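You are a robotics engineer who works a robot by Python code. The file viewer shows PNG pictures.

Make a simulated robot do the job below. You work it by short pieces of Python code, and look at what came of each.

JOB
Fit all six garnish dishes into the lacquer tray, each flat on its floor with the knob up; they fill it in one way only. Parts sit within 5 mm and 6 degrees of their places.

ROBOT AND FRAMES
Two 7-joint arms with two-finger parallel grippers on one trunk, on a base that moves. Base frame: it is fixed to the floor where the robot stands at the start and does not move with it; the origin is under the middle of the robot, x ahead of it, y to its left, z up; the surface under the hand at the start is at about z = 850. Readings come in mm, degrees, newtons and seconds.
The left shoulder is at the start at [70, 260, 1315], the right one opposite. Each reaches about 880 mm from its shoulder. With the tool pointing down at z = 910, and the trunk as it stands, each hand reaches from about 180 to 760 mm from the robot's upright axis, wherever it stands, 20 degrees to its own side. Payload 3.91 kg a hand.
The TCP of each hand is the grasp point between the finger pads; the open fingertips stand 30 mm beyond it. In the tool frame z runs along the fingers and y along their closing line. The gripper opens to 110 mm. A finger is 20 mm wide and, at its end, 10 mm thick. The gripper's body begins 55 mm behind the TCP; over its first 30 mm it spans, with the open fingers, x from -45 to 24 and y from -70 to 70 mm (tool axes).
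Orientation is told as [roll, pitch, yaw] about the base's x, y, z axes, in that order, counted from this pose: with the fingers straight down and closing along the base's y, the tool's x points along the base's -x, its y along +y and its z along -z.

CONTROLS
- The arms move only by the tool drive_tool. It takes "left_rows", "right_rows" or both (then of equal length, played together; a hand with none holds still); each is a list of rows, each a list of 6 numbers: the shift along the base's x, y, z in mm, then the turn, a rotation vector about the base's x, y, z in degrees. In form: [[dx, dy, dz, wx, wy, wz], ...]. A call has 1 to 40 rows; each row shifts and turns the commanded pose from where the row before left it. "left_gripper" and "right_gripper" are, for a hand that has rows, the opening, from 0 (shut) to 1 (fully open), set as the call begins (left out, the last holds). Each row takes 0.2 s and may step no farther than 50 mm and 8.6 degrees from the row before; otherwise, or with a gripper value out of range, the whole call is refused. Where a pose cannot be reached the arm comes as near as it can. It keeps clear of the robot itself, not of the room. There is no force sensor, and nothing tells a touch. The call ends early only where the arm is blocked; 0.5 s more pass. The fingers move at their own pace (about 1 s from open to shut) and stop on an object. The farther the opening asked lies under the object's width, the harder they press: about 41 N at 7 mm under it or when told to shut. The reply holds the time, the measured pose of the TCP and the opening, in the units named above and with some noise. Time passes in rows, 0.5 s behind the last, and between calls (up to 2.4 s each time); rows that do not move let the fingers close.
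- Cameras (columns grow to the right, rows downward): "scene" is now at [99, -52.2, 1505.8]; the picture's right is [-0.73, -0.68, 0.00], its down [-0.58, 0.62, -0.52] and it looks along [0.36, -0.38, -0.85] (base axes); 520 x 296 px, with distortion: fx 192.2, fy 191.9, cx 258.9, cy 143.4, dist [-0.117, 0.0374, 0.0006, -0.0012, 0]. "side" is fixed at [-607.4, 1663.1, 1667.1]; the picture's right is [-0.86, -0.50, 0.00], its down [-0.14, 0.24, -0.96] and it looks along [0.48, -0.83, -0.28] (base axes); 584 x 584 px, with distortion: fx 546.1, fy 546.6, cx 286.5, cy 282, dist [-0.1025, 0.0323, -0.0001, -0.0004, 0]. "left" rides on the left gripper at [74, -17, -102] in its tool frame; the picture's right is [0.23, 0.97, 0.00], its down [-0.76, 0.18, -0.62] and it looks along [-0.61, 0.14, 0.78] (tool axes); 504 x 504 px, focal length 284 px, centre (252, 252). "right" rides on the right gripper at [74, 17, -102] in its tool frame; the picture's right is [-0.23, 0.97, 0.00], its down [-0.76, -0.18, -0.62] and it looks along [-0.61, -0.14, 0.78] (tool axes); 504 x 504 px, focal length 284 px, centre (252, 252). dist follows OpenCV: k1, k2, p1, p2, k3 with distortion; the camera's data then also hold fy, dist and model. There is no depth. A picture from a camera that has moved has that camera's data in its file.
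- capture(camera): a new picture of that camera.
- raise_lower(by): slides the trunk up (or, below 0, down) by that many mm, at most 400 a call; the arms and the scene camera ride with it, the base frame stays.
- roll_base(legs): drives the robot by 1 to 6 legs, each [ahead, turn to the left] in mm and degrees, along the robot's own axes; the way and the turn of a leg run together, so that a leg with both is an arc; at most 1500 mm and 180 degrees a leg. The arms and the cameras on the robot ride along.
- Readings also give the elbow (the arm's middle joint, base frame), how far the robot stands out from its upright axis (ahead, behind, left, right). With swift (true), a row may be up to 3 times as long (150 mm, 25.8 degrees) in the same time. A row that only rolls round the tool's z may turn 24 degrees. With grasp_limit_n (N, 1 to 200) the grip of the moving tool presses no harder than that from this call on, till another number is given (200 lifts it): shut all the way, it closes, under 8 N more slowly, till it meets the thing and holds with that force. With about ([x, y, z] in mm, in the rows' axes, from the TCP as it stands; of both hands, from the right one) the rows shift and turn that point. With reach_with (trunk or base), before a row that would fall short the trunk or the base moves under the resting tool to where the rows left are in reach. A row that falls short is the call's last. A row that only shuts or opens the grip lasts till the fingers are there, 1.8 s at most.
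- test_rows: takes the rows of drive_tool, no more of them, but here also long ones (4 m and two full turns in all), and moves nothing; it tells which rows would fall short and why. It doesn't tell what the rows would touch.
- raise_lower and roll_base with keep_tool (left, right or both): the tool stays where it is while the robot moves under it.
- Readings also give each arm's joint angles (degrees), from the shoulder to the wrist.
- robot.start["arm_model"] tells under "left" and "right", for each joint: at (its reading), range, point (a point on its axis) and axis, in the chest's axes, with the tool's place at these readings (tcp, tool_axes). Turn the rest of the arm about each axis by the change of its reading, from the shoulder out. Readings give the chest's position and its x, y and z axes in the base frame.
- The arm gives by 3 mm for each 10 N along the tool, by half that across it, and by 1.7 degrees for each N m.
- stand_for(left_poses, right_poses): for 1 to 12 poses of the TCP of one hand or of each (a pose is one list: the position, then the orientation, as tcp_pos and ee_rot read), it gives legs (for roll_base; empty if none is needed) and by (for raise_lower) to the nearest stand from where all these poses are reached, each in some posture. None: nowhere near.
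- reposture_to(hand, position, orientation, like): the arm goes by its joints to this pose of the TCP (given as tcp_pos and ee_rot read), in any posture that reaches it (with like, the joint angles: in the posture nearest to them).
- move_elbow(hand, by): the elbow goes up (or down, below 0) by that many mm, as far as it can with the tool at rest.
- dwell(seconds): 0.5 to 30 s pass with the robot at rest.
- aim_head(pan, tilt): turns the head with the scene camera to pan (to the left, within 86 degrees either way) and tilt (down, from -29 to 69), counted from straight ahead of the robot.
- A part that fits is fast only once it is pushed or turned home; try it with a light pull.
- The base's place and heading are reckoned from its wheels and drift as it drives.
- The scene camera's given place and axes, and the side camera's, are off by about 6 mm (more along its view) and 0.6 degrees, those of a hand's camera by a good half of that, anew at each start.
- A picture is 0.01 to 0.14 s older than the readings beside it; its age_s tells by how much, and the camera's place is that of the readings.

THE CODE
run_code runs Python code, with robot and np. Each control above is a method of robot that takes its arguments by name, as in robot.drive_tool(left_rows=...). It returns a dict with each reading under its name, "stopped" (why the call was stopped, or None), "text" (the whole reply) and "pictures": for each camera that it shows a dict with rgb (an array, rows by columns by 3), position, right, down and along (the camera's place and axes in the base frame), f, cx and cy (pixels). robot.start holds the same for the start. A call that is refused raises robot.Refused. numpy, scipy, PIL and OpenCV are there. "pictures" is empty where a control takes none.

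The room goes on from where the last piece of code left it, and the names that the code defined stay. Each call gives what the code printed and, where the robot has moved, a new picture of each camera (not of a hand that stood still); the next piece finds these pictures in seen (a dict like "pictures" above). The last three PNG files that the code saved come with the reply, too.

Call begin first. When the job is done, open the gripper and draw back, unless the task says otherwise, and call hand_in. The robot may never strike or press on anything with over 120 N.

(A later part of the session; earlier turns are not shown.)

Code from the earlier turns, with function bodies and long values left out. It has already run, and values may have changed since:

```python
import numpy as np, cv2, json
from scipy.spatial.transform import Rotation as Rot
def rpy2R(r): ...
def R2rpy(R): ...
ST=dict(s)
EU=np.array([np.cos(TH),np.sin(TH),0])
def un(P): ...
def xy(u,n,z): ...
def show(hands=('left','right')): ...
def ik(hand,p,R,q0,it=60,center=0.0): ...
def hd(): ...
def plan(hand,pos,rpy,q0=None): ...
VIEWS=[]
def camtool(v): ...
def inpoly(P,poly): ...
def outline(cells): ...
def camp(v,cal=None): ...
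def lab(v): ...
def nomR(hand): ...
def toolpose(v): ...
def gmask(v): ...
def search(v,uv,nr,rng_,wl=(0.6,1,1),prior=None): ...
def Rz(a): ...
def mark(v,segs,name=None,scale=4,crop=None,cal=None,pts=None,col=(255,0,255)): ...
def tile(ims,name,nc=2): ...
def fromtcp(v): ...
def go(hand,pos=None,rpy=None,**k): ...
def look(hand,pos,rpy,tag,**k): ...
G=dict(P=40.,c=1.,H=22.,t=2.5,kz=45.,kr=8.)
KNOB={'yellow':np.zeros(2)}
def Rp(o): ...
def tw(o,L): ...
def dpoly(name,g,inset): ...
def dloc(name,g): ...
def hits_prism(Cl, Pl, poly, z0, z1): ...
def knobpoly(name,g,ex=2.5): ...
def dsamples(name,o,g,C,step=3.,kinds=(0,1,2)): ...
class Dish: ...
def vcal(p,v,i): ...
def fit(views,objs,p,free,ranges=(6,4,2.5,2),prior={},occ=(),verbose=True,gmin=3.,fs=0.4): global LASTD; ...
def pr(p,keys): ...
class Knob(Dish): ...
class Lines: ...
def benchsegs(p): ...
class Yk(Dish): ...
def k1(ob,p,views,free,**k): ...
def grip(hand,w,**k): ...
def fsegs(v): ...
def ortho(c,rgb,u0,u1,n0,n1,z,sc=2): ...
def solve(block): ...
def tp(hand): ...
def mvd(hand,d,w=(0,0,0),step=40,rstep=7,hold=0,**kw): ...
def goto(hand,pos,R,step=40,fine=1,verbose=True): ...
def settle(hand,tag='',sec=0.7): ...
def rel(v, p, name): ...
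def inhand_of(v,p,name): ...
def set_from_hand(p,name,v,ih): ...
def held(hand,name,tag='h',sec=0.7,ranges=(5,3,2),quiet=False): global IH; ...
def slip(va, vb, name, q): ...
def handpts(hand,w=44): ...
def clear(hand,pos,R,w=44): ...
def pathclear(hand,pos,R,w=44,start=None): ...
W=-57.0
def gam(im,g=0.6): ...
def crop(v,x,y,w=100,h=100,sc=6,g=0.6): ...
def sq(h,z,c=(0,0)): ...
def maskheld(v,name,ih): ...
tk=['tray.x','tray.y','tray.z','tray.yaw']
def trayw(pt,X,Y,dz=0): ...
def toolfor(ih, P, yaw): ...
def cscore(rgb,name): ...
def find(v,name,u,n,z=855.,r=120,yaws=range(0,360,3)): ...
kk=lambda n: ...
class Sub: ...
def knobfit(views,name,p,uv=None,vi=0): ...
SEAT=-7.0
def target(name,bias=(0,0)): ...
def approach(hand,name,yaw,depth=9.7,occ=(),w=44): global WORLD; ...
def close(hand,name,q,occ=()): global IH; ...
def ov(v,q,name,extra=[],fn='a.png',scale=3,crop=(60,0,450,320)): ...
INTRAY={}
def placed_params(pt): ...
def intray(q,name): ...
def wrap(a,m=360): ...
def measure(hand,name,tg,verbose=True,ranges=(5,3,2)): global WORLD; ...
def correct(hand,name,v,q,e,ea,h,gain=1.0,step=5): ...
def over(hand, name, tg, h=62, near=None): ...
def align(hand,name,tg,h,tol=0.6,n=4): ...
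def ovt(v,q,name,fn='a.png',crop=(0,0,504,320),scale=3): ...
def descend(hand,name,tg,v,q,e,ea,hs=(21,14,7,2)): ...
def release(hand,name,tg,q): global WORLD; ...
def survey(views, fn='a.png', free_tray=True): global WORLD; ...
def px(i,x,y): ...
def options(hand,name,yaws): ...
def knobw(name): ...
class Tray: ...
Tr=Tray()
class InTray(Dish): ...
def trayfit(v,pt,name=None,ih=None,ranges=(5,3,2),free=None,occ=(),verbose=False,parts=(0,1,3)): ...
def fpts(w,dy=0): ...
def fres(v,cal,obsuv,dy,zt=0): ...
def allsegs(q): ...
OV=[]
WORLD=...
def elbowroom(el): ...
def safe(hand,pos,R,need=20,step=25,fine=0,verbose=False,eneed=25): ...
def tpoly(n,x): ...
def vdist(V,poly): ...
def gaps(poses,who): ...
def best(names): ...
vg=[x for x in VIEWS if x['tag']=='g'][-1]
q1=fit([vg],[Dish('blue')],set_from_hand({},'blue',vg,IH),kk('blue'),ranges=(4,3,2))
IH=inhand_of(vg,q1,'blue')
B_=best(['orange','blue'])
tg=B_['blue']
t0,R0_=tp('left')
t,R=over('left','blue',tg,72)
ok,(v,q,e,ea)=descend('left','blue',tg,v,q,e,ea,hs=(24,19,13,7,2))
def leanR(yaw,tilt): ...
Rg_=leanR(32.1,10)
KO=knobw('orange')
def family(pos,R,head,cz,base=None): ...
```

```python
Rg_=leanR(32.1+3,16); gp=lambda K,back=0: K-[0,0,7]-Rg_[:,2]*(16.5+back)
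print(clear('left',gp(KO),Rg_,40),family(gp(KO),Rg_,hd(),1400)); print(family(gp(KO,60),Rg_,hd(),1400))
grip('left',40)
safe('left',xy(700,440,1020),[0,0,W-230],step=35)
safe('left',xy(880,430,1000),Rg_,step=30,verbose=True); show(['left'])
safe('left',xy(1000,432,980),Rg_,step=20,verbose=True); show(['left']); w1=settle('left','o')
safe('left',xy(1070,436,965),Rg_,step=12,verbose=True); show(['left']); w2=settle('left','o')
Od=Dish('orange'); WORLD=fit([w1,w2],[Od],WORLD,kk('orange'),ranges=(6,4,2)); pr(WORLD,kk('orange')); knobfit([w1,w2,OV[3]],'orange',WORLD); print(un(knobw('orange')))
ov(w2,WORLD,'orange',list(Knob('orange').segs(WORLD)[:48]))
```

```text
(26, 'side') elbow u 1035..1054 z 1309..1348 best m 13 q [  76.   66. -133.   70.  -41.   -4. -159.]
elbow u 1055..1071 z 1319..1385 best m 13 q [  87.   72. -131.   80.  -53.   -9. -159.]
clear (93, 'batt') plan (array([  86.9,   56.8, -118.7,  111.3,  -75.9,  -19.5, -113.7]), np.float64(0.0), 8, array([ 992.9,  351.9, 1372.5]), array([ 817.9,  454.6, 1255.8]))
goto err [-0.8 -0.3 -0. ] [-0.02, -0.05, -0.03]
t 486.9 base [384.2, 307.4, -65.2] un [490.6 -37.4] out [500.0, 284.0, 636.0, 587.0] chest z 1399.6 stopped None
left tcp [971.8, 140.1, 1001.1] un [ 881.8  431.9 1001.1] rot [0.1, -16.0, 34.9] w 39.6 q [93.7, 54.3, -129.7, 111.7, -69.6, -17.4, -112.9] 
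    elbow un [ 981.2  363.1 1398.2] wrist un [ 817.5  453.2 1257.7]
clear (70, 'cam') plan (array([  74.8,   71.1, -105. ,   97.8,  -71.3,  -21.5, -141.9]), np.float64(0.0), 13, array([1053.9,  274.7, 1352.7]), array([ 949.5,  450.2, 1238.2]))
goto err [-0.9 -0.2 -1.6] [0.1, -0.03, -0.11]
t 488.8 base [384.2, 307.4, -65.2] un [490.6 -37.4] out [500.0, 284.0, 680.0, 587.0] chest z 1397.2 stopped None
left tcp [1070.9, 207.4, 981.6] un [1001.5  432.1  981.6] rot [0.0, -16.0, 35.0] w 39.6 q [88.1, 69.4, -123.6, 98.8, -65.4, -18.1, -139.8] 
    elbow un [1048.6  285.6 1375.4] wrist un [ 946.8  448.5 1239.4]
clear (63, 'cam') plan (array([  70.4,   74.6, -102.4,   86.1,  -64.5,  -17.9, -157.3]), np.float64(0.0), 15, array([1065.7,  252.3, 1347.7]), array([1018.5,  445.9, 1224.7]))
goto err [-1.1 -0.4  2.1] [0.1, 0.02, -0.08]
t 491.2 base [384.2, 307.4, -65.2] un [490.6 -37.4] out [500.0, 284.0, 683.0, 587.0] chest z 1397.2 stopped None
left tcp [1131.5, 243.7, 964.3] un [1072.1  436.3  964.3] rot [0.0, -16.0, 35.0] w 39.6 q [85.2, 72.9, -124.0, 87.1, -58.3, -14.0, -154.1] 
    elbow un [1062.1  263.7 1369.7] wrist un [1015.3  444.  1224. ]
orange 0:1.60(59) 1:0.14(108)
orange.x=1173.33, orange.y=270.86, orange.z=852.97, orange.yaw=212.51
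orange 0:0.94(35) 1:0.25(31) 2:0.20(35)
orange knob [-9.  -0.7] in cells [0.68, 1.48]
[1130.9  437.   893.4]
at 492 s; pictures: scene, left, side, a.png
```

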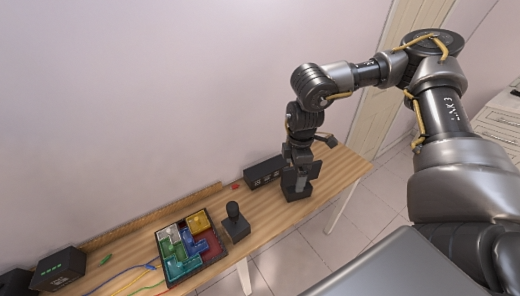

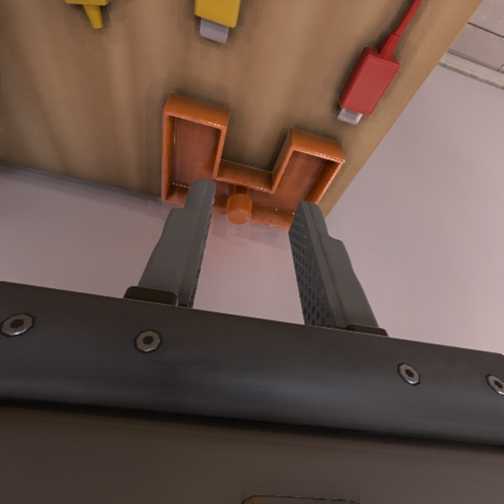

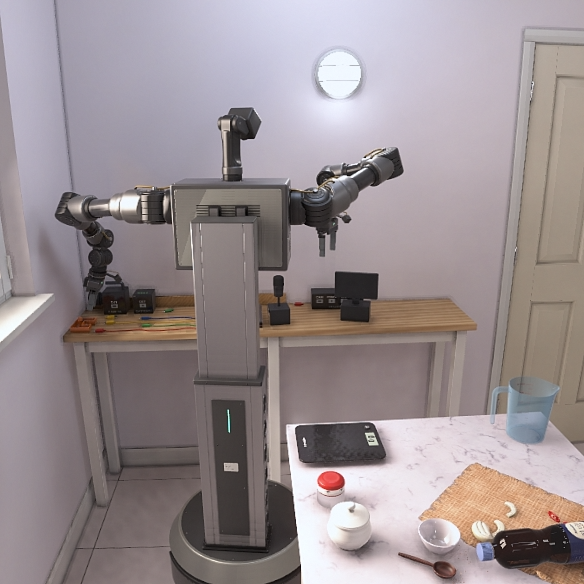

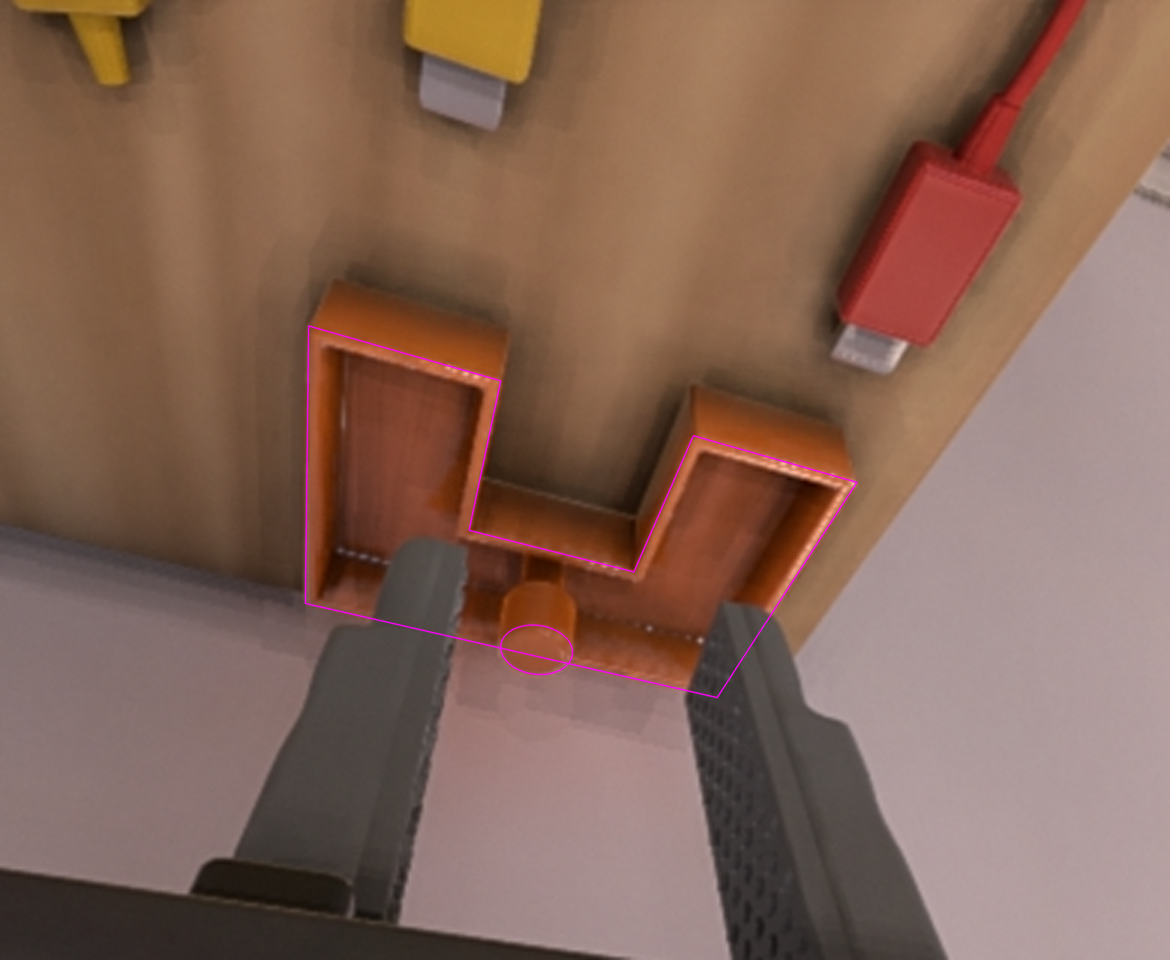

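```python
KNOB['orange']=np.array([-9.,0]); q=dict(WORLD); ks=kk('orange')
def headerr(v,q,back):
    t,R=toolpose(v); Hc=tw(Od.o(q),np.r_[KNOB['orange'],G['kz']-7]); want=np.array([0,0.3,16.5+back]); return R.T@(Hc-t),(Hc-t)-R@want
v=w2
for back in (38,14,0):
    a,d=headerr(v,q,back); t,R=toolpose(v); print('clear',clear('left',t+d,R,40)); assert clear('left',t+d,R,40)[0]>15
    mvd('left',d,step=7 if back else 4); v=settle('left','a'); q=fit([v],[Od],q,ks,ranges=(5,3,2),prior={ks[2]:0.5}); print(back,headerr(v,q,back)[0],'z',round(q[ks[2]],1),'elbow',un(ST['left_elbow']))
a,d=headerr(v,q,0)
if np.abs(d).max()>1.0:
    mvd('left',d); v=settle('left','a'); q=fit([v],[Od],q,ks,ranges=(4,3,2)); print(headerr(v,q,0)[0])
ov(v,q,'orange',list(Knob('orange').segs(q)[:48])+fsegs(v)); show(['left'])
```

```text
clear (37, 'side')
orange 0:0.67(114)
38 [-0.1 -1.3 57.1] z 853.1 elbow [1057.4  264.9 1356. ]
clear (29, 'side')
orange 0:0.24(115)
14 [-1.7  1.7 27.6] z 853.2 elbow [1047.4  277.8 1337.2]
clear (26, 'side')
orange 0:0.33(113)
0 [ 0.3  0.5 17.4] z 853.5 elbow [1046.3  281.1 1332.9]
t 498.0 base [384.2, 307.4, -65.2] un [490.6 -37.4] out [500.0, 284.0, 738.0, 587.0] chest z 1397.2 stopped None
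left tcp [1177.8, 273.8, 903.8] un [1127.3  437.5  903.8] rot [0.0, -16.1, 35.0] w 39.6 q [73.5, 68.4, -125.4, 69.6, -44.6, -5.4, -162.0] 
    elbow un [1046.3  281.1 1332.9] wrist un [1060.4  440.2 1163. ]
at 498 s; pictures: scene, left, side, a.png
```

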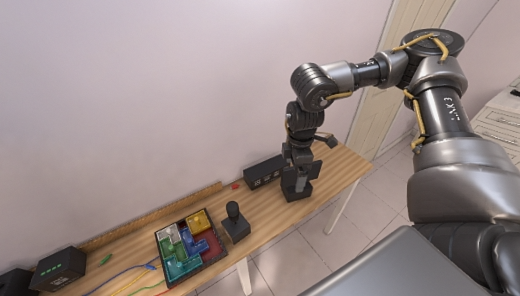

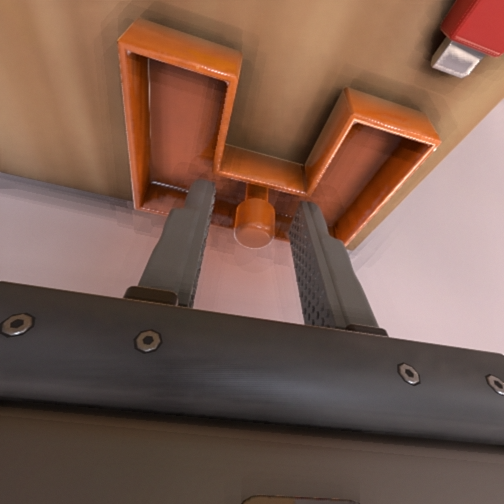

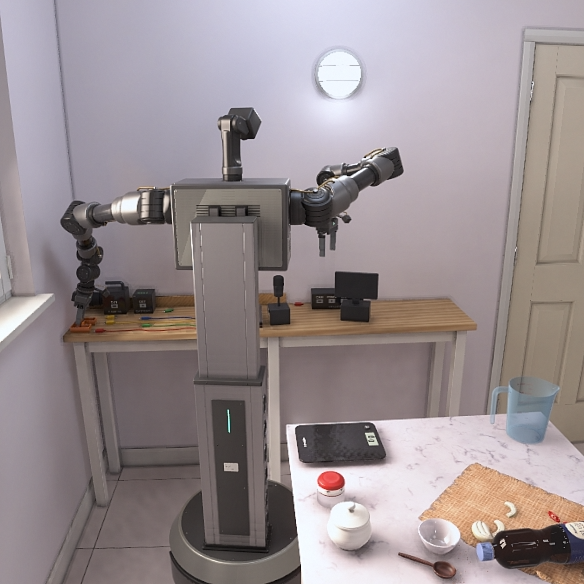

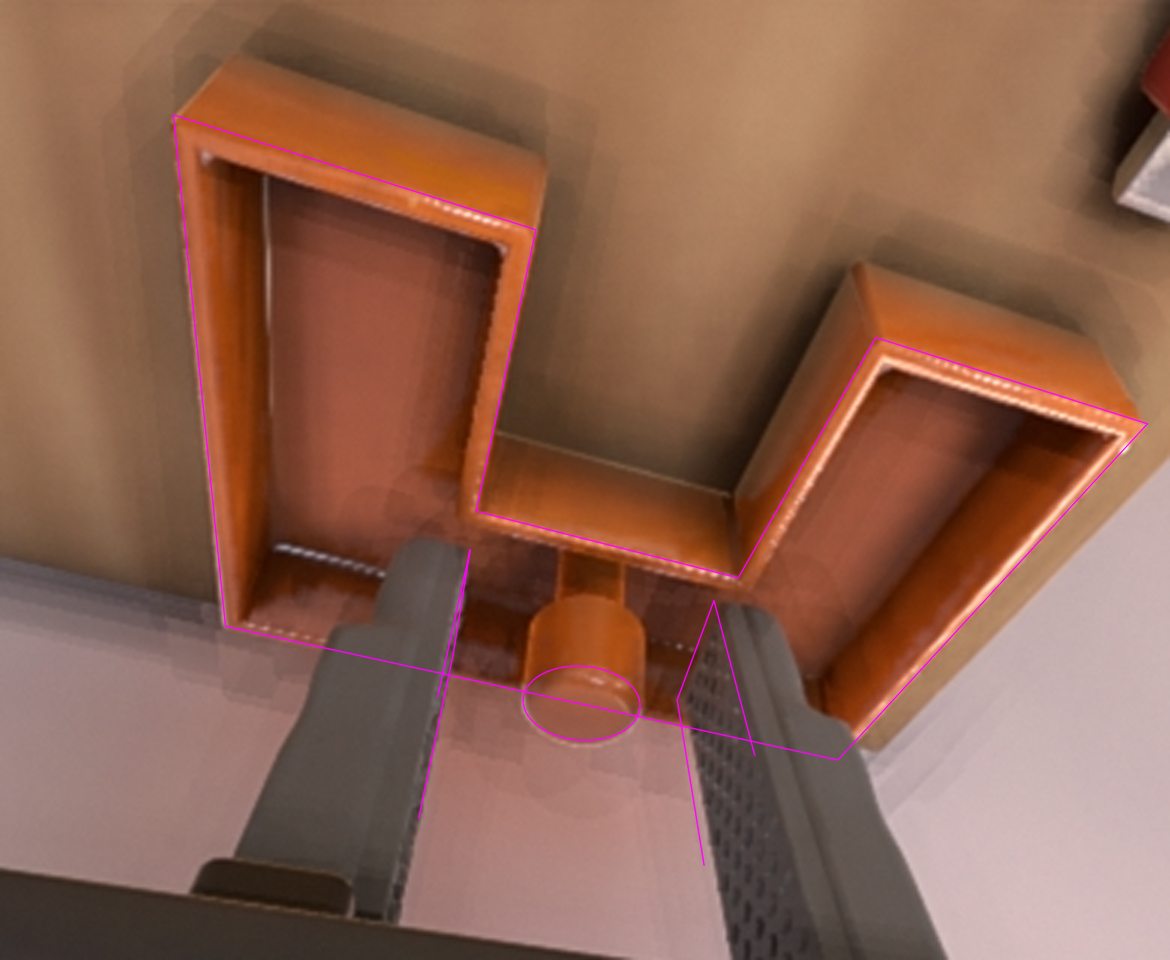

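```python
mvd('left',Rg_[:,2]*1.5); v=settle('left','a'); q=fit([v],[Od],q,ks,ranges=(4,3,2)); print(headerr(v,q,0)[0])
v,q=close('left','orange',q); print(headerr(v,q,0)[0])
mvd('left',np.array([0,0,22])-14*EU,step=6); v,q,ih=held('left','orange'); ov(v,q,'orange'); show(['left'])
```

```text
orange 0:0.31(109)
[ 1.7 -0.9 17.4]
orange 0:0.37(119)
 gripped w 16.5 [-1.4 -0.1 10.9]
orange 0:0.19(114)
w 16.5 knob in tool [-1.3  0.3 10.2] change [-0.3 -0.1 -0.5] [ 0.8 -0.7  0.1] tilt 0.87 0.68
orange 0:0.19(114)
w 16.5 knob in tool [-1.3  0.2 10.2] change [-0.4 -0.1 -0.5] [ 0.8 -0.7  0.1] tilt 0.72 0.65
[ 0.5  0.1 16.9]
orange 0:0.29(115)
w 16.5 knob in tool [-1.4  0.3 10.5] change [-0.4  0.  -0.2] [ 0.5 -0.6  0. ] tilt 0.52 0.59
t 505.9 base [384.2, 307.4, -65.2] un [490.6 -37.4] out [500.0, 284.0, 725.0, 587.0] chest z 1397.2 stopped None
left tcp [1168.2, 266.5, 938.2] un [1115.2  438.2  938.2] rot [0.0, -15.8, 35.0] w 16.5 q [79.6, 72.0, -124.0, 76.9, -51.4, -9.2, -161.3] 
    elbow un [1059.2  268.8 1355. ] wrist un [1052.1  441.7 1198.3]
at 506 s; pictures: scene, left, side, a.png
```

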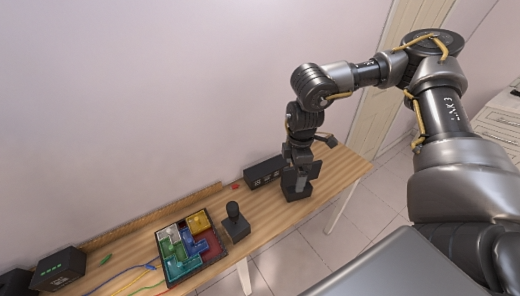

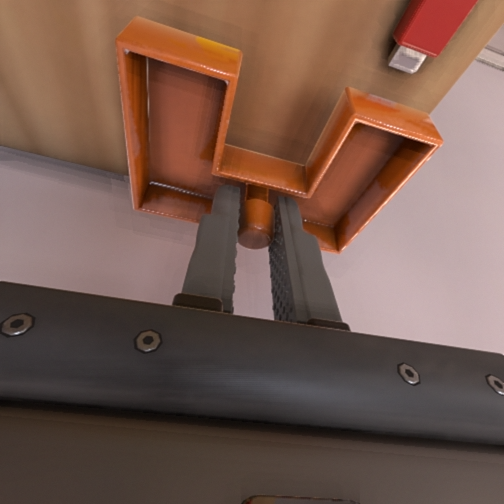

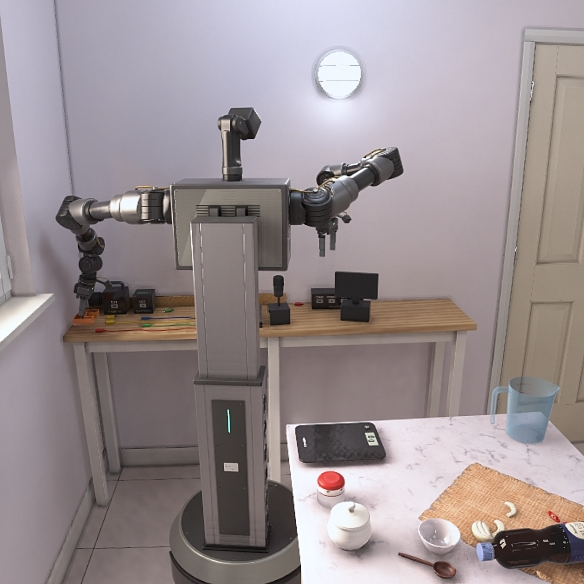

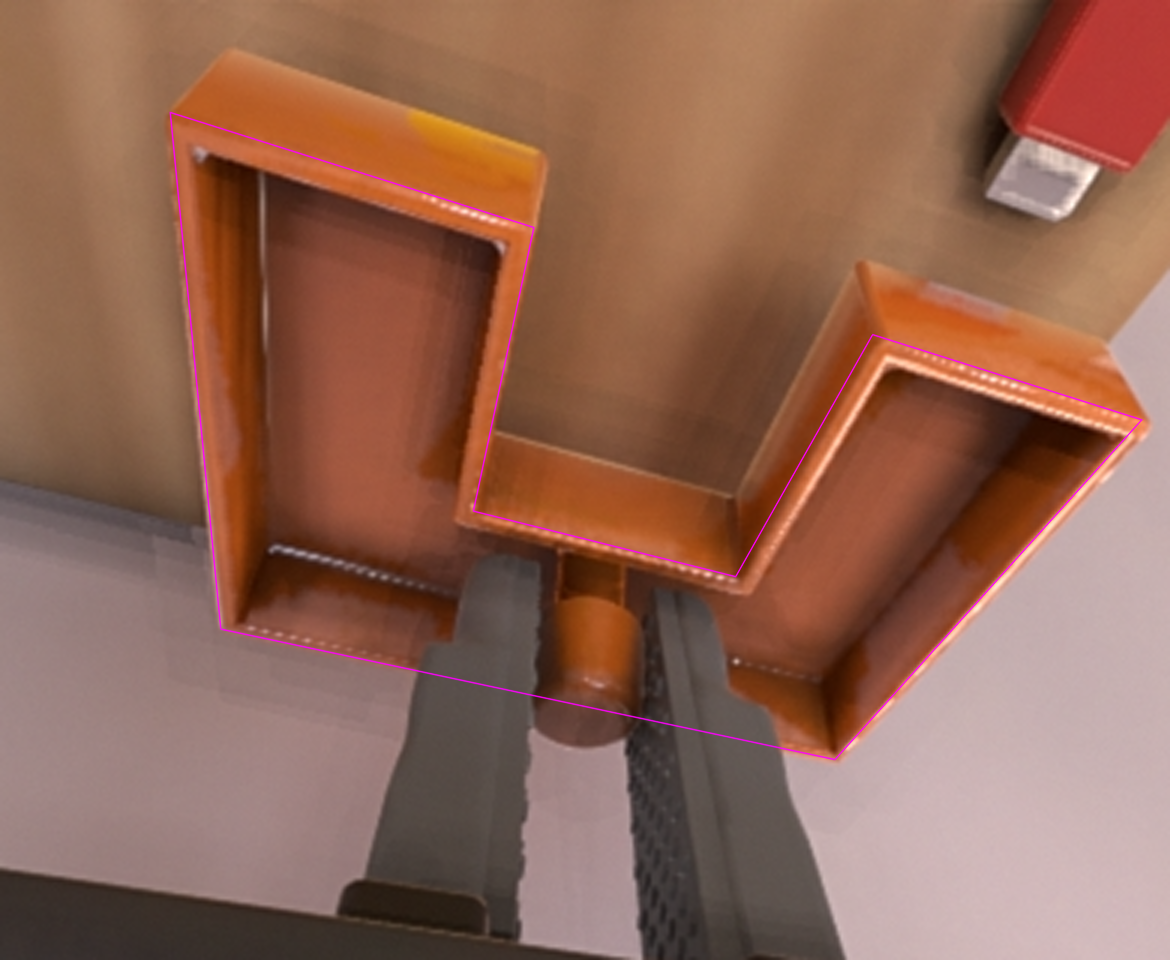

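```python
t0,R0_=tp('left')
safe('left',xy(1040,432,965),R0_,step=12); safe('left',xy(760,420,985),R0_,step=22); v,q,ih=held('left','orange'); show(['left'])
B_=best(['orange']); tg=B_['orange']; tF,RF=over('left','orange',tg,0); print('final',un(tF),R2rpy(RF),clear('left',tF,RF,34))
q0=ST['left_joint angles']
for a in range(0,181,30):
    pl=plan('left',xy(700,420,985),R2rpy(Rz(a)@R0_),q0); q0=pl[0]; print(a,pl[:3],clear('left',xy(700,420,985),Rz(a)@R0_,20))
for h in (72,30,0): print(h,plan('left',tF+[0,0,h],R2rpy(RF),q0))
```

```text
orange 0:0.29(114)
w 16.5 knob in tool [-1.3  0.3 10.3] change [-0.4 -0.1 -0.3] [ 0.7 -0.7  0.1] tilt 0.75 0.83
t 512.3 base [384.2, 307.4, -65.2] un [490.6 -37.4] out [500.0, 284.0, 544.0, 587.0] chest z 1393.7 stopped None
left tcp [864.3, 83.7, 985.4] un [761.2 417.9 985.4] rot [0.0, -15.8, 34.9] w 16.5 q [88.6, 36.6, -124.6, 115.1, -74.2, -16.1, -90.8] 
    elbow un [ 883.3  423.3 1368.3] wrist un [ 689.4  440.9 1240.2]
orange offset [0.43, -0.45, 0.13] least gap 1.49
final [421.4 429.9 917.7] [   0.1  -16.  -145.2] (48, 'micbase')
0 (array([  89.1,   26.3, -125. ,  112.6,  -73.3,  -12.3,  -83.3]), np.float64(0.0), 11) (171, 'wall')
30 (array([  88.4,   28.5, -122.7,  107.5,  -72.4,   -3.5,  -61.4]), np.float64(0.0), 12) (132, 'wall')
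60 (array([  86.8,   32.9, -118.9,  104.3,  -70.9,    2.4,  -39.3]), np.float64(0.0), 13) (98, 'wall')
90 (array([  83.9,   38.9, -113.5,  103.8,  -68.8,    4.4,  -15.8]), np.float64(0.0), 15) (97, 'wall')
120 (array([  79.5,   45.5, -106.6,  106.1,  -66. ,    2.1,    9.3]), np.float64(0.0), 18) (108, 'wall')
150 (array([ 73.7,  51.4, -99.2, 110.6, -63. ,  -4.3,  36.1]), np.float64(0.0), 21) (121, 'batt')
180 (array([ 68.1,  55.1, -93.3, 116. , -60.5, -14.2,  64.6]), np.float64(0.0), 23) (154, 'batt')
72 (array([  76.3,   11.9, -100.6,   95.4,  -61.4,  -15. ,   89.1]), np.float64(0.0), 23, array([ 722.3,  442.4, 1299.1]), array([ 494.8,  449.1, 1244.3]))
30 (array([ 69.4,  11.8, -97.8,  89.8, -60.8, -18.7,  81.7]), np.float64(0.0), 23, array([ 723.3,  429. , 1257. ]), array([ 497.6,  453.6, 1200. ]))
0 (array([ 64.3,  11.5, -95.1,  85.1, -60.2, -21.2,  75.6]), np.float64(0.0), 24, array([ 723.4,  416.1, 1227.5]), array([ 500.5,  456.1, 1168. ]))
at 512 s; pictures: scene, left, side
```

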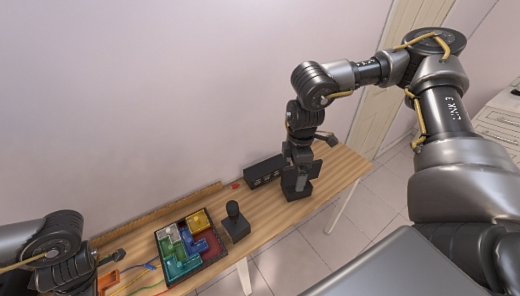

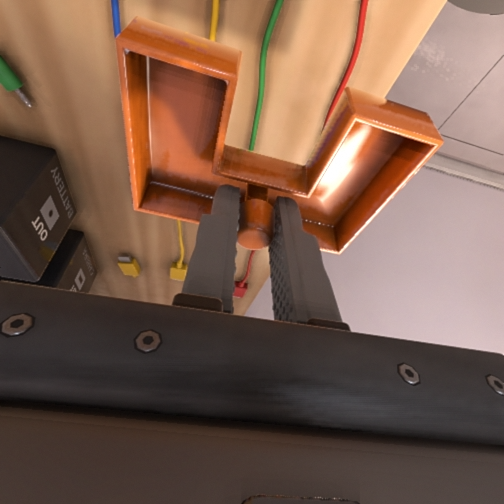

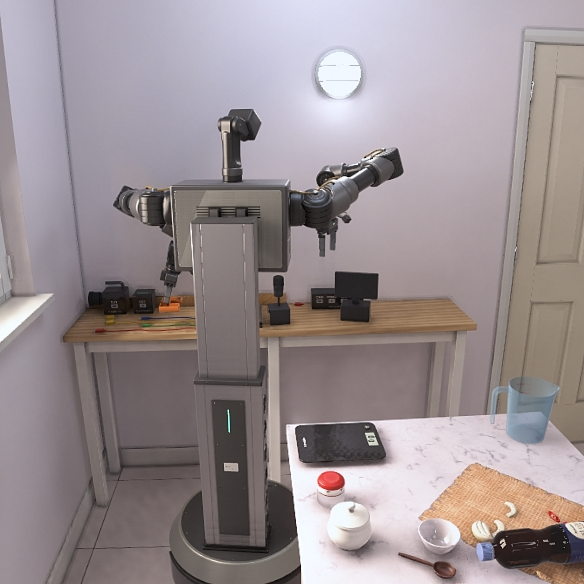

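```python
safe('left',xy(720,425,990),Rz(90)@R0_,step=22); safe('left',xy(680,430,990),Rz(178)@R0_,step=22); v,q,ih=held('left','orange')
t,R=over('left','orange',tg,74); safe('left',t,R,step=20,verbose=True)
v,q,e,ea=align('left','orange',tg,55,tol=1.5,n=2)
v,q,e,ea=align('left','orange',tg,31,tol=0.8,n=3); ovt(v,q,'orange'); show(['left'])
q6=fit([v],[Od],q,ks+['orange.rx','orange.ry'],ranges=(3,2),prior={'orange.rx':3,'orange.ry':3}); print(intray(q6,'orange'),intray(q,'orange')); pr(q6,['orange.rx','orange.ry']);pr(q,['orange.rx','orange.ry']); D_,o_=LASTD
print([(int(k),int((D_[0][2]==k).sum()),round(float(np.median(o_[0][D_[0][2]==k])),2)) for k in np.unique(D_[0][2])])
```

```text
orange 0:0.24(111)
w 16.5 knob in tool [-1.   0.3  8.9] change [ 0.5  0.3 -2.1] [0.1 0.1 0.1] tilt 0.25 -0.32
clear (64, 'mic') plan (array([  76.7,   11.9, -100.7,   95.7,  -61.4,  -14.8,   89.4]), np.float64(0.0), 23, array([ 722.2,  442.9, 1301.2]), array([ 494.7,  448.8, 1246.4]))
goto err [ 2.   0.4 -1.6] [0.0, -0.21, 0.15]
 err XY [ 1.6 -1.8] height 75.4 yaw -0.29 | fit 0.42 0.38 59 inhand [ 0.1 -0.6  0.1] tray [-0.1 -0.7 -0.1 -0. ]
 err XY [-0.4  0.1] height 55.9 yaw 0.31 | fit 0.78 0.39 22 inhand [ 0.1 -0.2  0.1] tray [ 0.8  0.3 -1.6 -0.2]
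 err XY [-0.1  0.3] height 55.2 yaw 0.37 | fit 0.84 0.44 20 inhand [ 0.1 -0.2  0.1] tray [ 1.  -0.2 -1.5 -0.1]
 err XY [-0.  -0.1] height 31.8 yaw -0.18 | fit 0.73 1.76 23 inhand [ 0.1 -0.3  0.2] tray [ 0.3 -0.  -1.9 -0.1]
t 528.6 base [384.2, 307.4, -65.2] un [490.6 -37.4] out [541.0, 284.0, 374.0, 587.0] chest z 1402.1 stopped None
left tcp [591.5, -118.9, 947.2] un [421.6 431.5 947.2] rot [0.0, -16.1, -145.4] w 16.5 q [70.5, 11.7, -101.2, 89.5, -57.6, -17.4, 81.7] 
    elbow un [ 722.5  428.1 1271.4] wrist un [ 499.2  453.3 1202.1]
orange 0:0.39(97)
(array([ 64.2, -40.5,  25.3]), np.float64(179.3294670832106)) (array([ 64.4, -40.6,  24.8]), np.float64(179.9436366294533))
orange.rx=1.71, orange.ry=0.16
orange.rx=0.18, orange.ry=0.08
[(0, 23, -0.15), (4, 12, 0.13), (6, 23, -0.2), (7, 8, 0.45), (17, 9, -0.11), (18, 8, -1.02), (19, 5, 1.8), (21, 9, 0.42)]
at 529 s; pictures: scene, left, side, a.png
```

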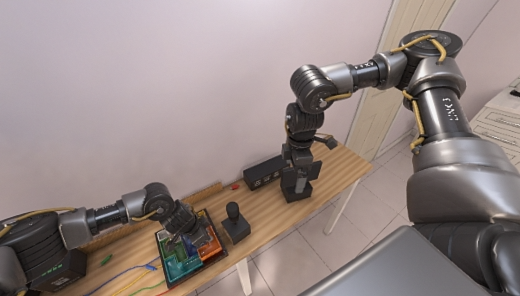

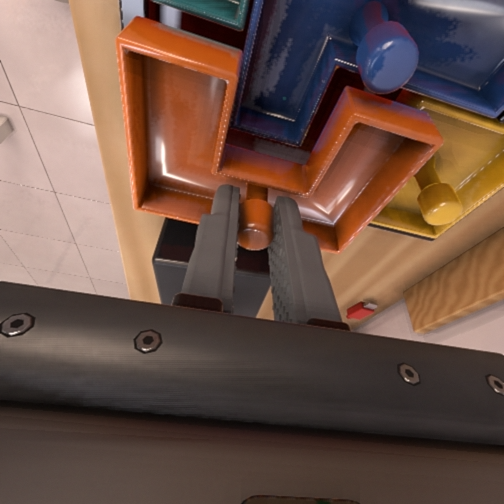

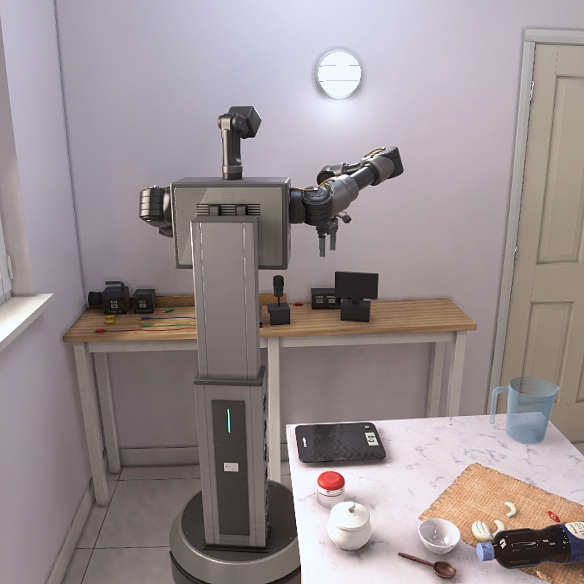

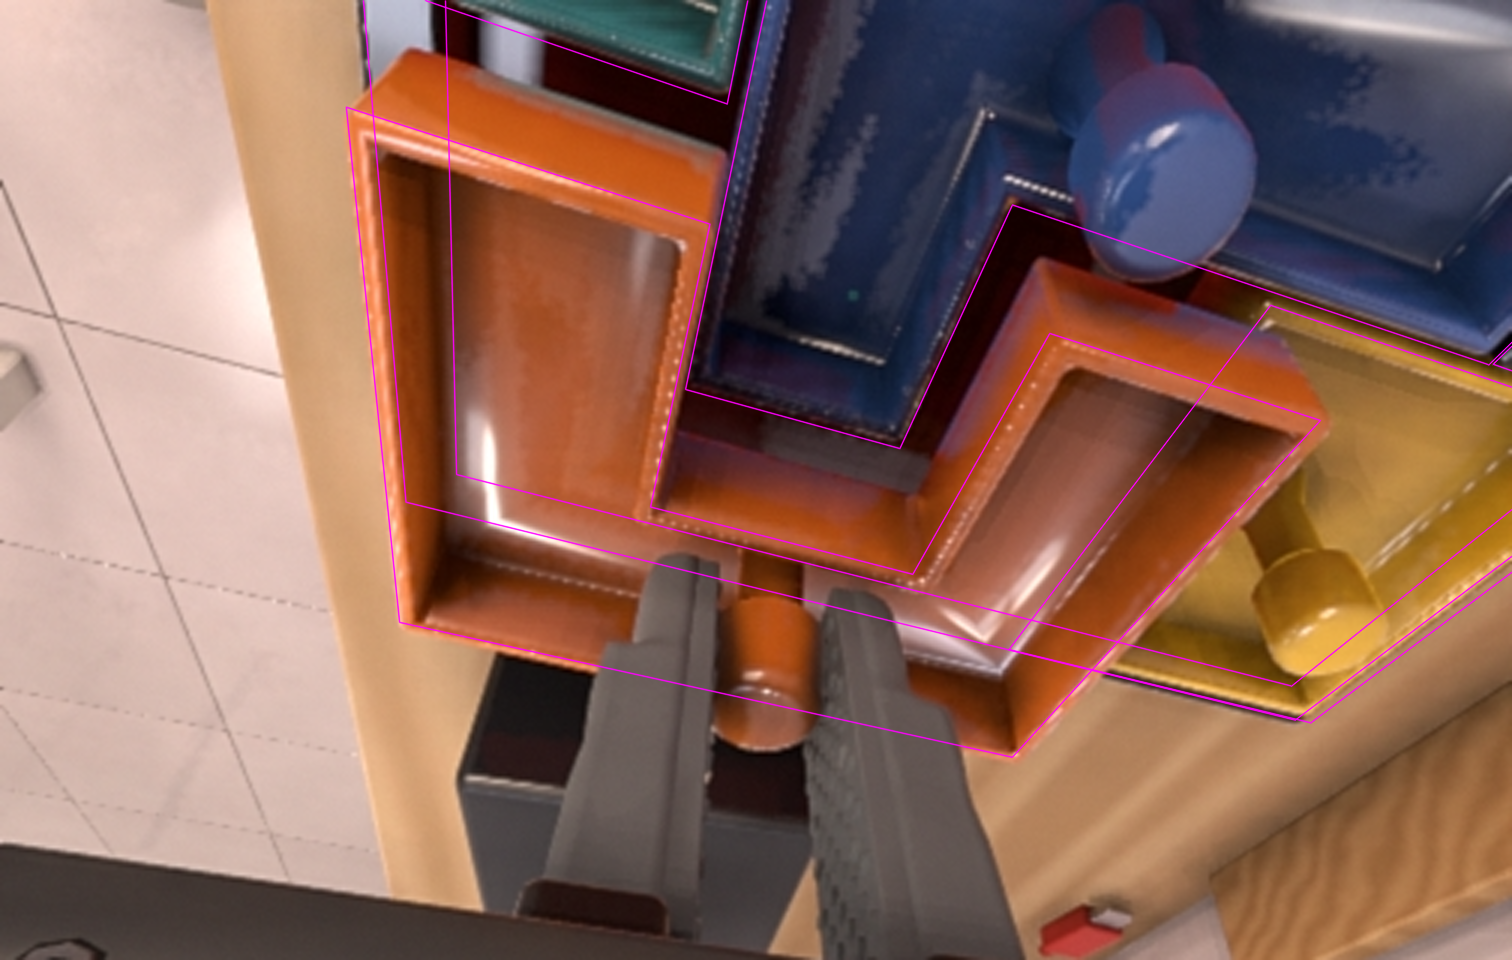

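```python
k6o=ks+['orange.rx','orange.ry']; hv=[x for x in VIEWS if x['tag'] in('h','p','g')][-10:]
def rep():
    D_,o_=LASTD
    for d,r_ in zip(D_,o_): print('   ',d[1],[(int(k),int((d[2]==k).sum()),round(float(np.median(r_[d[2]==k])),1)) for k in np.unique(d[2])])
class Chroma(Dish):
    def __init__(s,name,**k): Dish.__init__(s,name,**k); s.wl=(0.25,1,1)
Oc=Chroma('orange')
for vv_ in hv:
    q6=fit([vv_],[Oc],set_from_hand({},'orange',vv_,IH),k6o,ranges=(5,4,3,2),prior={'orange.rx':2,'orange.ry':2},verbose=False); ih=inhand_of(vv_,q6,'orange')
    print(vv_['tag'],np.round(ih[0]-IH[0],1),Rot.from_matrix(ih[1]@IH[1].T).as_rotvec(degrees=True),round(float(np.median(np.abs(LASTD[1][0]))),2),rel(vv_,q6,'orange')[0])
rep(); S=Od.segs(q6)
mark(dict(v,rgb=gam(v['rgb'],0.8)),list(S[:8])+list(S[16:])+list(Knob('orange').segs(q6)[:48]),'a.png',scale=5,crop=np.array([105,5,455,265]),pts=LASTD[0][0][4])
```

```text
g [ 0.2  0.2 -0.6] [ 0.8 -0.5 -0.4] 0.36 [-0.9  0.7 10.1]
h [ 0.2  0.2 -0.5] [ 0.8 -0.5 -0.4] 0.34 [-0.9  0.7 10.2]
h [-0.1  0.3 -0.8] [ 0.1 -1.2 -0.5] 0.35 [-0.8  0.4  9.7]
h [ 0.1  0.2 -0.5] [ 0.6 -0.5 -0.4] 0.28 [-0.9  0.7 10.2]
h [ 0.3  0.1 -0.6] [ 0.9 -0.5 -0.3] 0.29 [-0.8  0.7 10.1]
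h [ 0.6  0.3 -2. ] [ 0.1  0.1 -0.1] 0.27 [-0.9  0.3  9. ]
p [ 0.6  0.2 -2.2] [0.3 0.  0.2] 0.25 [-0.8  0.3  8.7]
p [ 0.5  0.6 -2. ] [ 0.  0. -0.] 0.38 [-0.9  0.5  8.9]
p [ 0.5  0.5 -2. ] [ 0.1 -0.  -0. ] 0.38 [-0.9  0.5  8.9]
p [ 0.6  0.5 -2.1] [0.4 0.1 0.1] 0.25 [-0.9  0.7  8.8]
    0 [(0, 24, 0.0), (4, 12, 0.1), (6, 24, -0.0), (7, 9, 0.5), (17, 9, -0.0), (18, 7, 0.7), (21, 9, 0.1)]
at 529 s; pictures: a.png
```

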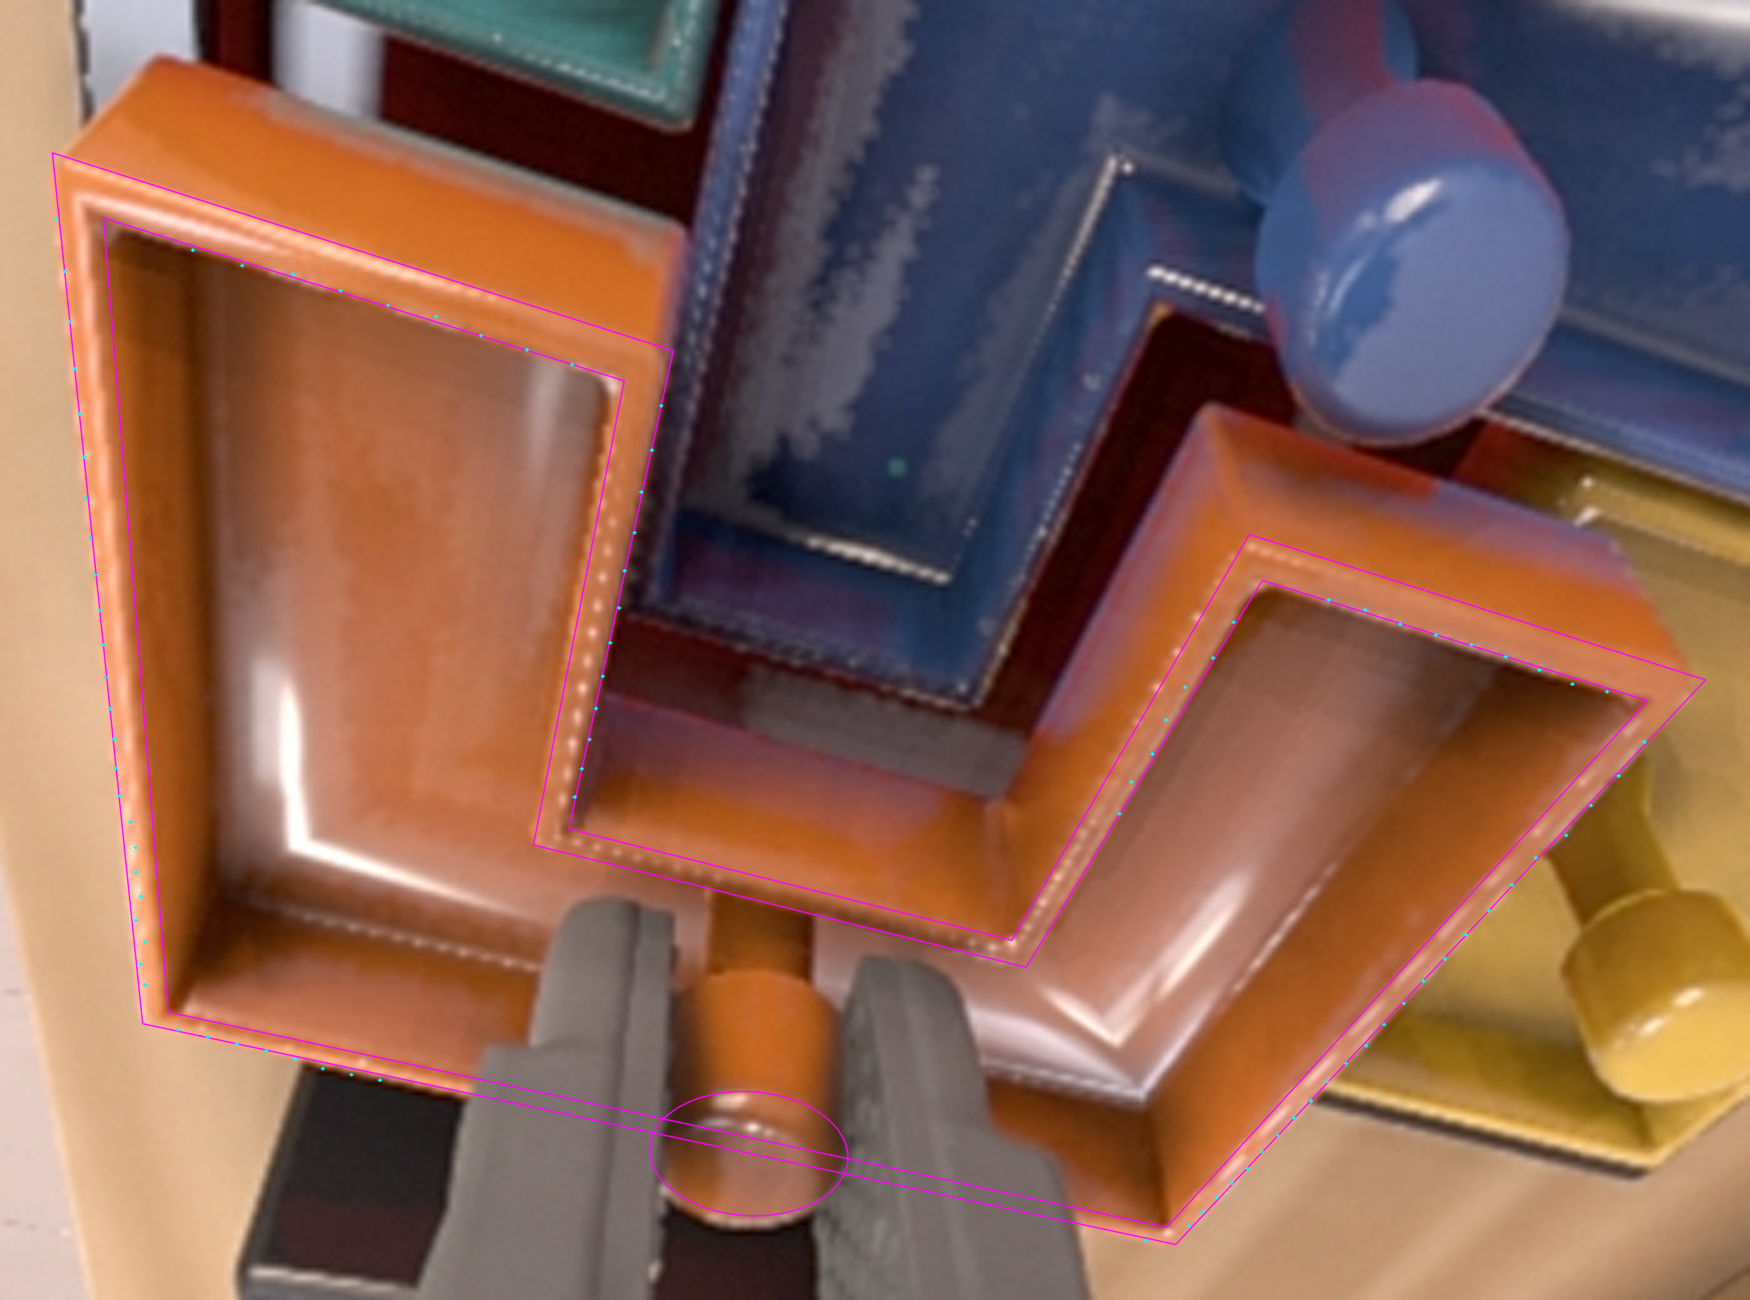

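```python
IH_old=IH; ih=inhand_of(v,q6,'orange'); Rm=Rot.from_matrix([ih[1],IH[1]]).mean().as_matrix(); IH=(ih[0],Rm)
def tf2(v,show_=True):
    vm=maskheld(v,'orange',IH); obs=[Tray()]+[InTray(n) for n in INTRAY]; bestq=None
    for dx in (0,1.5,-1.5):
      for dz in (0,1.5,-1.5):
        q0=dict(WORLD); d=Rp(Tr.o(WORLD))@[dx,0,dz]
        for k,x in zip('xyz',d): q0['tray.'+k]+=x
        q0['tray.rx']=q0['tray.ry']=0.
        q1=fit([vm],obs,q0,tk+['tray.rx','tray.ry'],ranges=(6,4,3,2),verbose=False,prior={'tray.rx':0.3,'tray.ry':0.3,'tray.z':2.,'tray.yaw':0.2}); r_=np.concatenate(LASTD[1]); sc_=np.exp(-r_**2/0.5).sum()
        if bestq is None or sc_>bestq[0]: bestq=(sc_,q1,LASTD,len(r_))
    return bestq
sc_,q1,LASTD,n_=tf2(v); print(sc_,n_,np.round([q1[k]-WORLD[k] for k in tk],1)); rep()
q1=set_from_hand(q1,'orange',v,IH); L,a=intray(q1,'orange'); print(L[:2]-tg[0],L[2]-SEAT,wrap(a-tg[1]))
mark(dict(v,rgb=gam(v['rgb'],0.6)),allsegs(q1)+list(Tr.segs(q1)[4:8]),'a.png',scale=4,crop=np.array([100,0,504,260]),pts=np.vstack([d[4] for d in LASTD[0]]))
```

```text
93.18690796215468 122 [-0.2  0.4 -2.4 -0.2]
    0 [(0, 2, -0.8), (1, 18, 0.3)]
    1 [(1, 14, 0.1), (2, 16, -0.1), (11, 12, 0.1)]
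    3 [(0, 9, -0.2), (13, 1, -0.6)]
    5 [(0, 4, -0.1), (1, 11, -0.1), (2, 12, -0.1), (3, 17, -0.1), (12, 6, -1.9)]
[-1.2  1.5] 33.98141026223695 -0.05765539922128937
at 529 s; pictures: a.png
```

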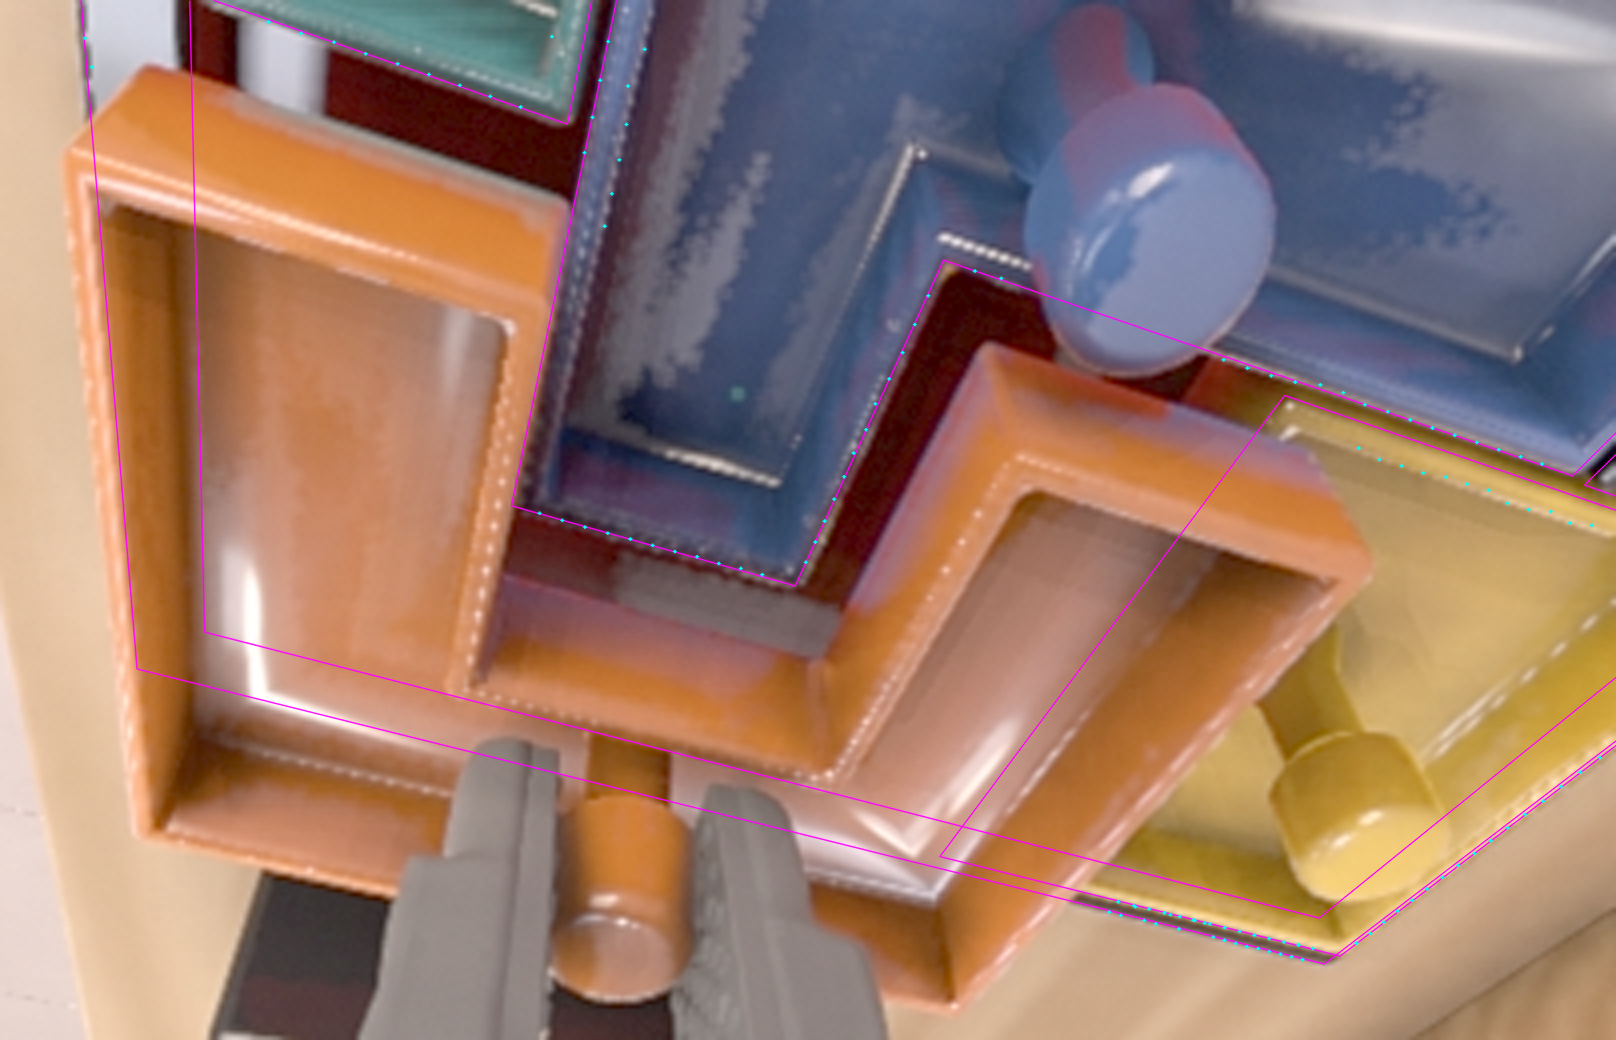

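```python
_measure0=measure
def measure(hand,name,tg,verbose=True,ranges=None):
    v=settle(hand,'p'); assert v['w']>14,'lost'
    sc_,q,_,n_=tf2(v); q=set_from_hand(q,name,v,IH)
    q6=fit([v],[Oc],q,k6o,ranges=(3,2),prior={'orange.rx':1,'orange.ry':1},verbose=False); ih=inhand_of(v,q6,name)
    L,a=intray(q,name); e=np.array([L[0]-tg[0][0],L[1]-tg[0][1],L[2]-SEAT]); ea=wrap(a-tg[1])
    print(' err XY',np.round(e[:2],1),'height',round(e[2],1),'yaw',round(ea,2),'| score',round(sc_),n_,'inhand',np.round(ih[0]-IH[0],1),Rot.from_matrix(ih[1]@IH[1].T).as_rotvec(degrees=True),'tray',np.round([q[k]-WORLD[k] for k in tk],1))
    return v,q,e,ea
v,q,e,ea=align('left','orange',tg,27.5,tol=0.5,n=5)
if np.abs(e[:2]).max()<0.8:
    ok,(v,q,e,ea)=descend('left','orange',tg,v,q,e,ea,hs=(23,19,13,7,2)); print(ok)
ovt(v,q,'orange')
```

```text
err XY [-1.2  1.5] height 34.1 yaw -0.05 | score 94 122 inhand [-0.  0.  0.] [0.2 0.1 0. ] tray [-0.2  0.3 -2.4 -0.2]
 err XY [-1.  -1.2] height 27.6 yaw -0.22 | score 72 131 inhand [-0.   0.  -0.1] [0.3 0.  0. ] tray [-0.1 -0.2 -2.2 -0. ]
 err XY [0.7 0.2] height 26.2 yaw 0.46 | score 72 122 inhand [ 0.   0.  -0.1] [0.2 0.  0.1] tray [ 0.3  0.  -1.6 -0.1]
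 err XY [-0.5  0.4] height 28.1 yaw -0.06 | score 72 123 inhand [-0.   0.  -0.1] [0.2 0.1 0.1] tray [ 0.3  0.3 -1.6 -0.1]
 err XY [0.6 0.1] height 27.4 yaw -0.07 | score 75 121 inhand [-0.  -0.  -0.1] [0.3 0.  0.1] tray [ 0.4  0.2 -1.  -0.1]
 err XY [0.9 0.2] height 23.2 yaw -0.04 | score 67 119 inhand [-0.  0. -0.] [0.2 0.1 0.1] tray [ 0.7  0.3 -1.3 -0.1]
 err XY [-0.   0.2] height 18.4 yaw -0.01 | score 56 73 inhand [-0.   0.  -0.1] [0.2 0.1 0. ] tray [-0.5 -0.8 -1.  -0.1]
 err XY [-0.4 -0.8] height 12.9 yaw -0.16 | score 64 81 inhand [ 0.  -0.2 -0.4] [0.5 0.2 0.2] tray [ 1.3 -0.  -0.  -0. ]
 err XY [ 0.2 -0.2] height 6.4 yaw -0.13 | score 77 95 inhand [ 0.1 -0.1 -0.4] [0.4 0.  0.1] tray [ 2.2  0.3 -0.7 -0.1]
 err XY [-0.  -0.5] height 1.9 yaw -0.13 | score 83 97 inhand [ 0.1 -0.1 -0.6] [ 0.4 -0.1 -0. ] tray [ 0.1  0.  -1.6 -0.1]
 err XY [-0.5  0.7] height -0.8 yaw -0.11 | score 82 99 inhand [ 0.1 -0.1 -0.6] [ 0.3 -0.1 -0.1] tray [ 0.3  0.5 -0.7 -0.1]
True
at 543 s; pictures: scene, left, side, a.png
```

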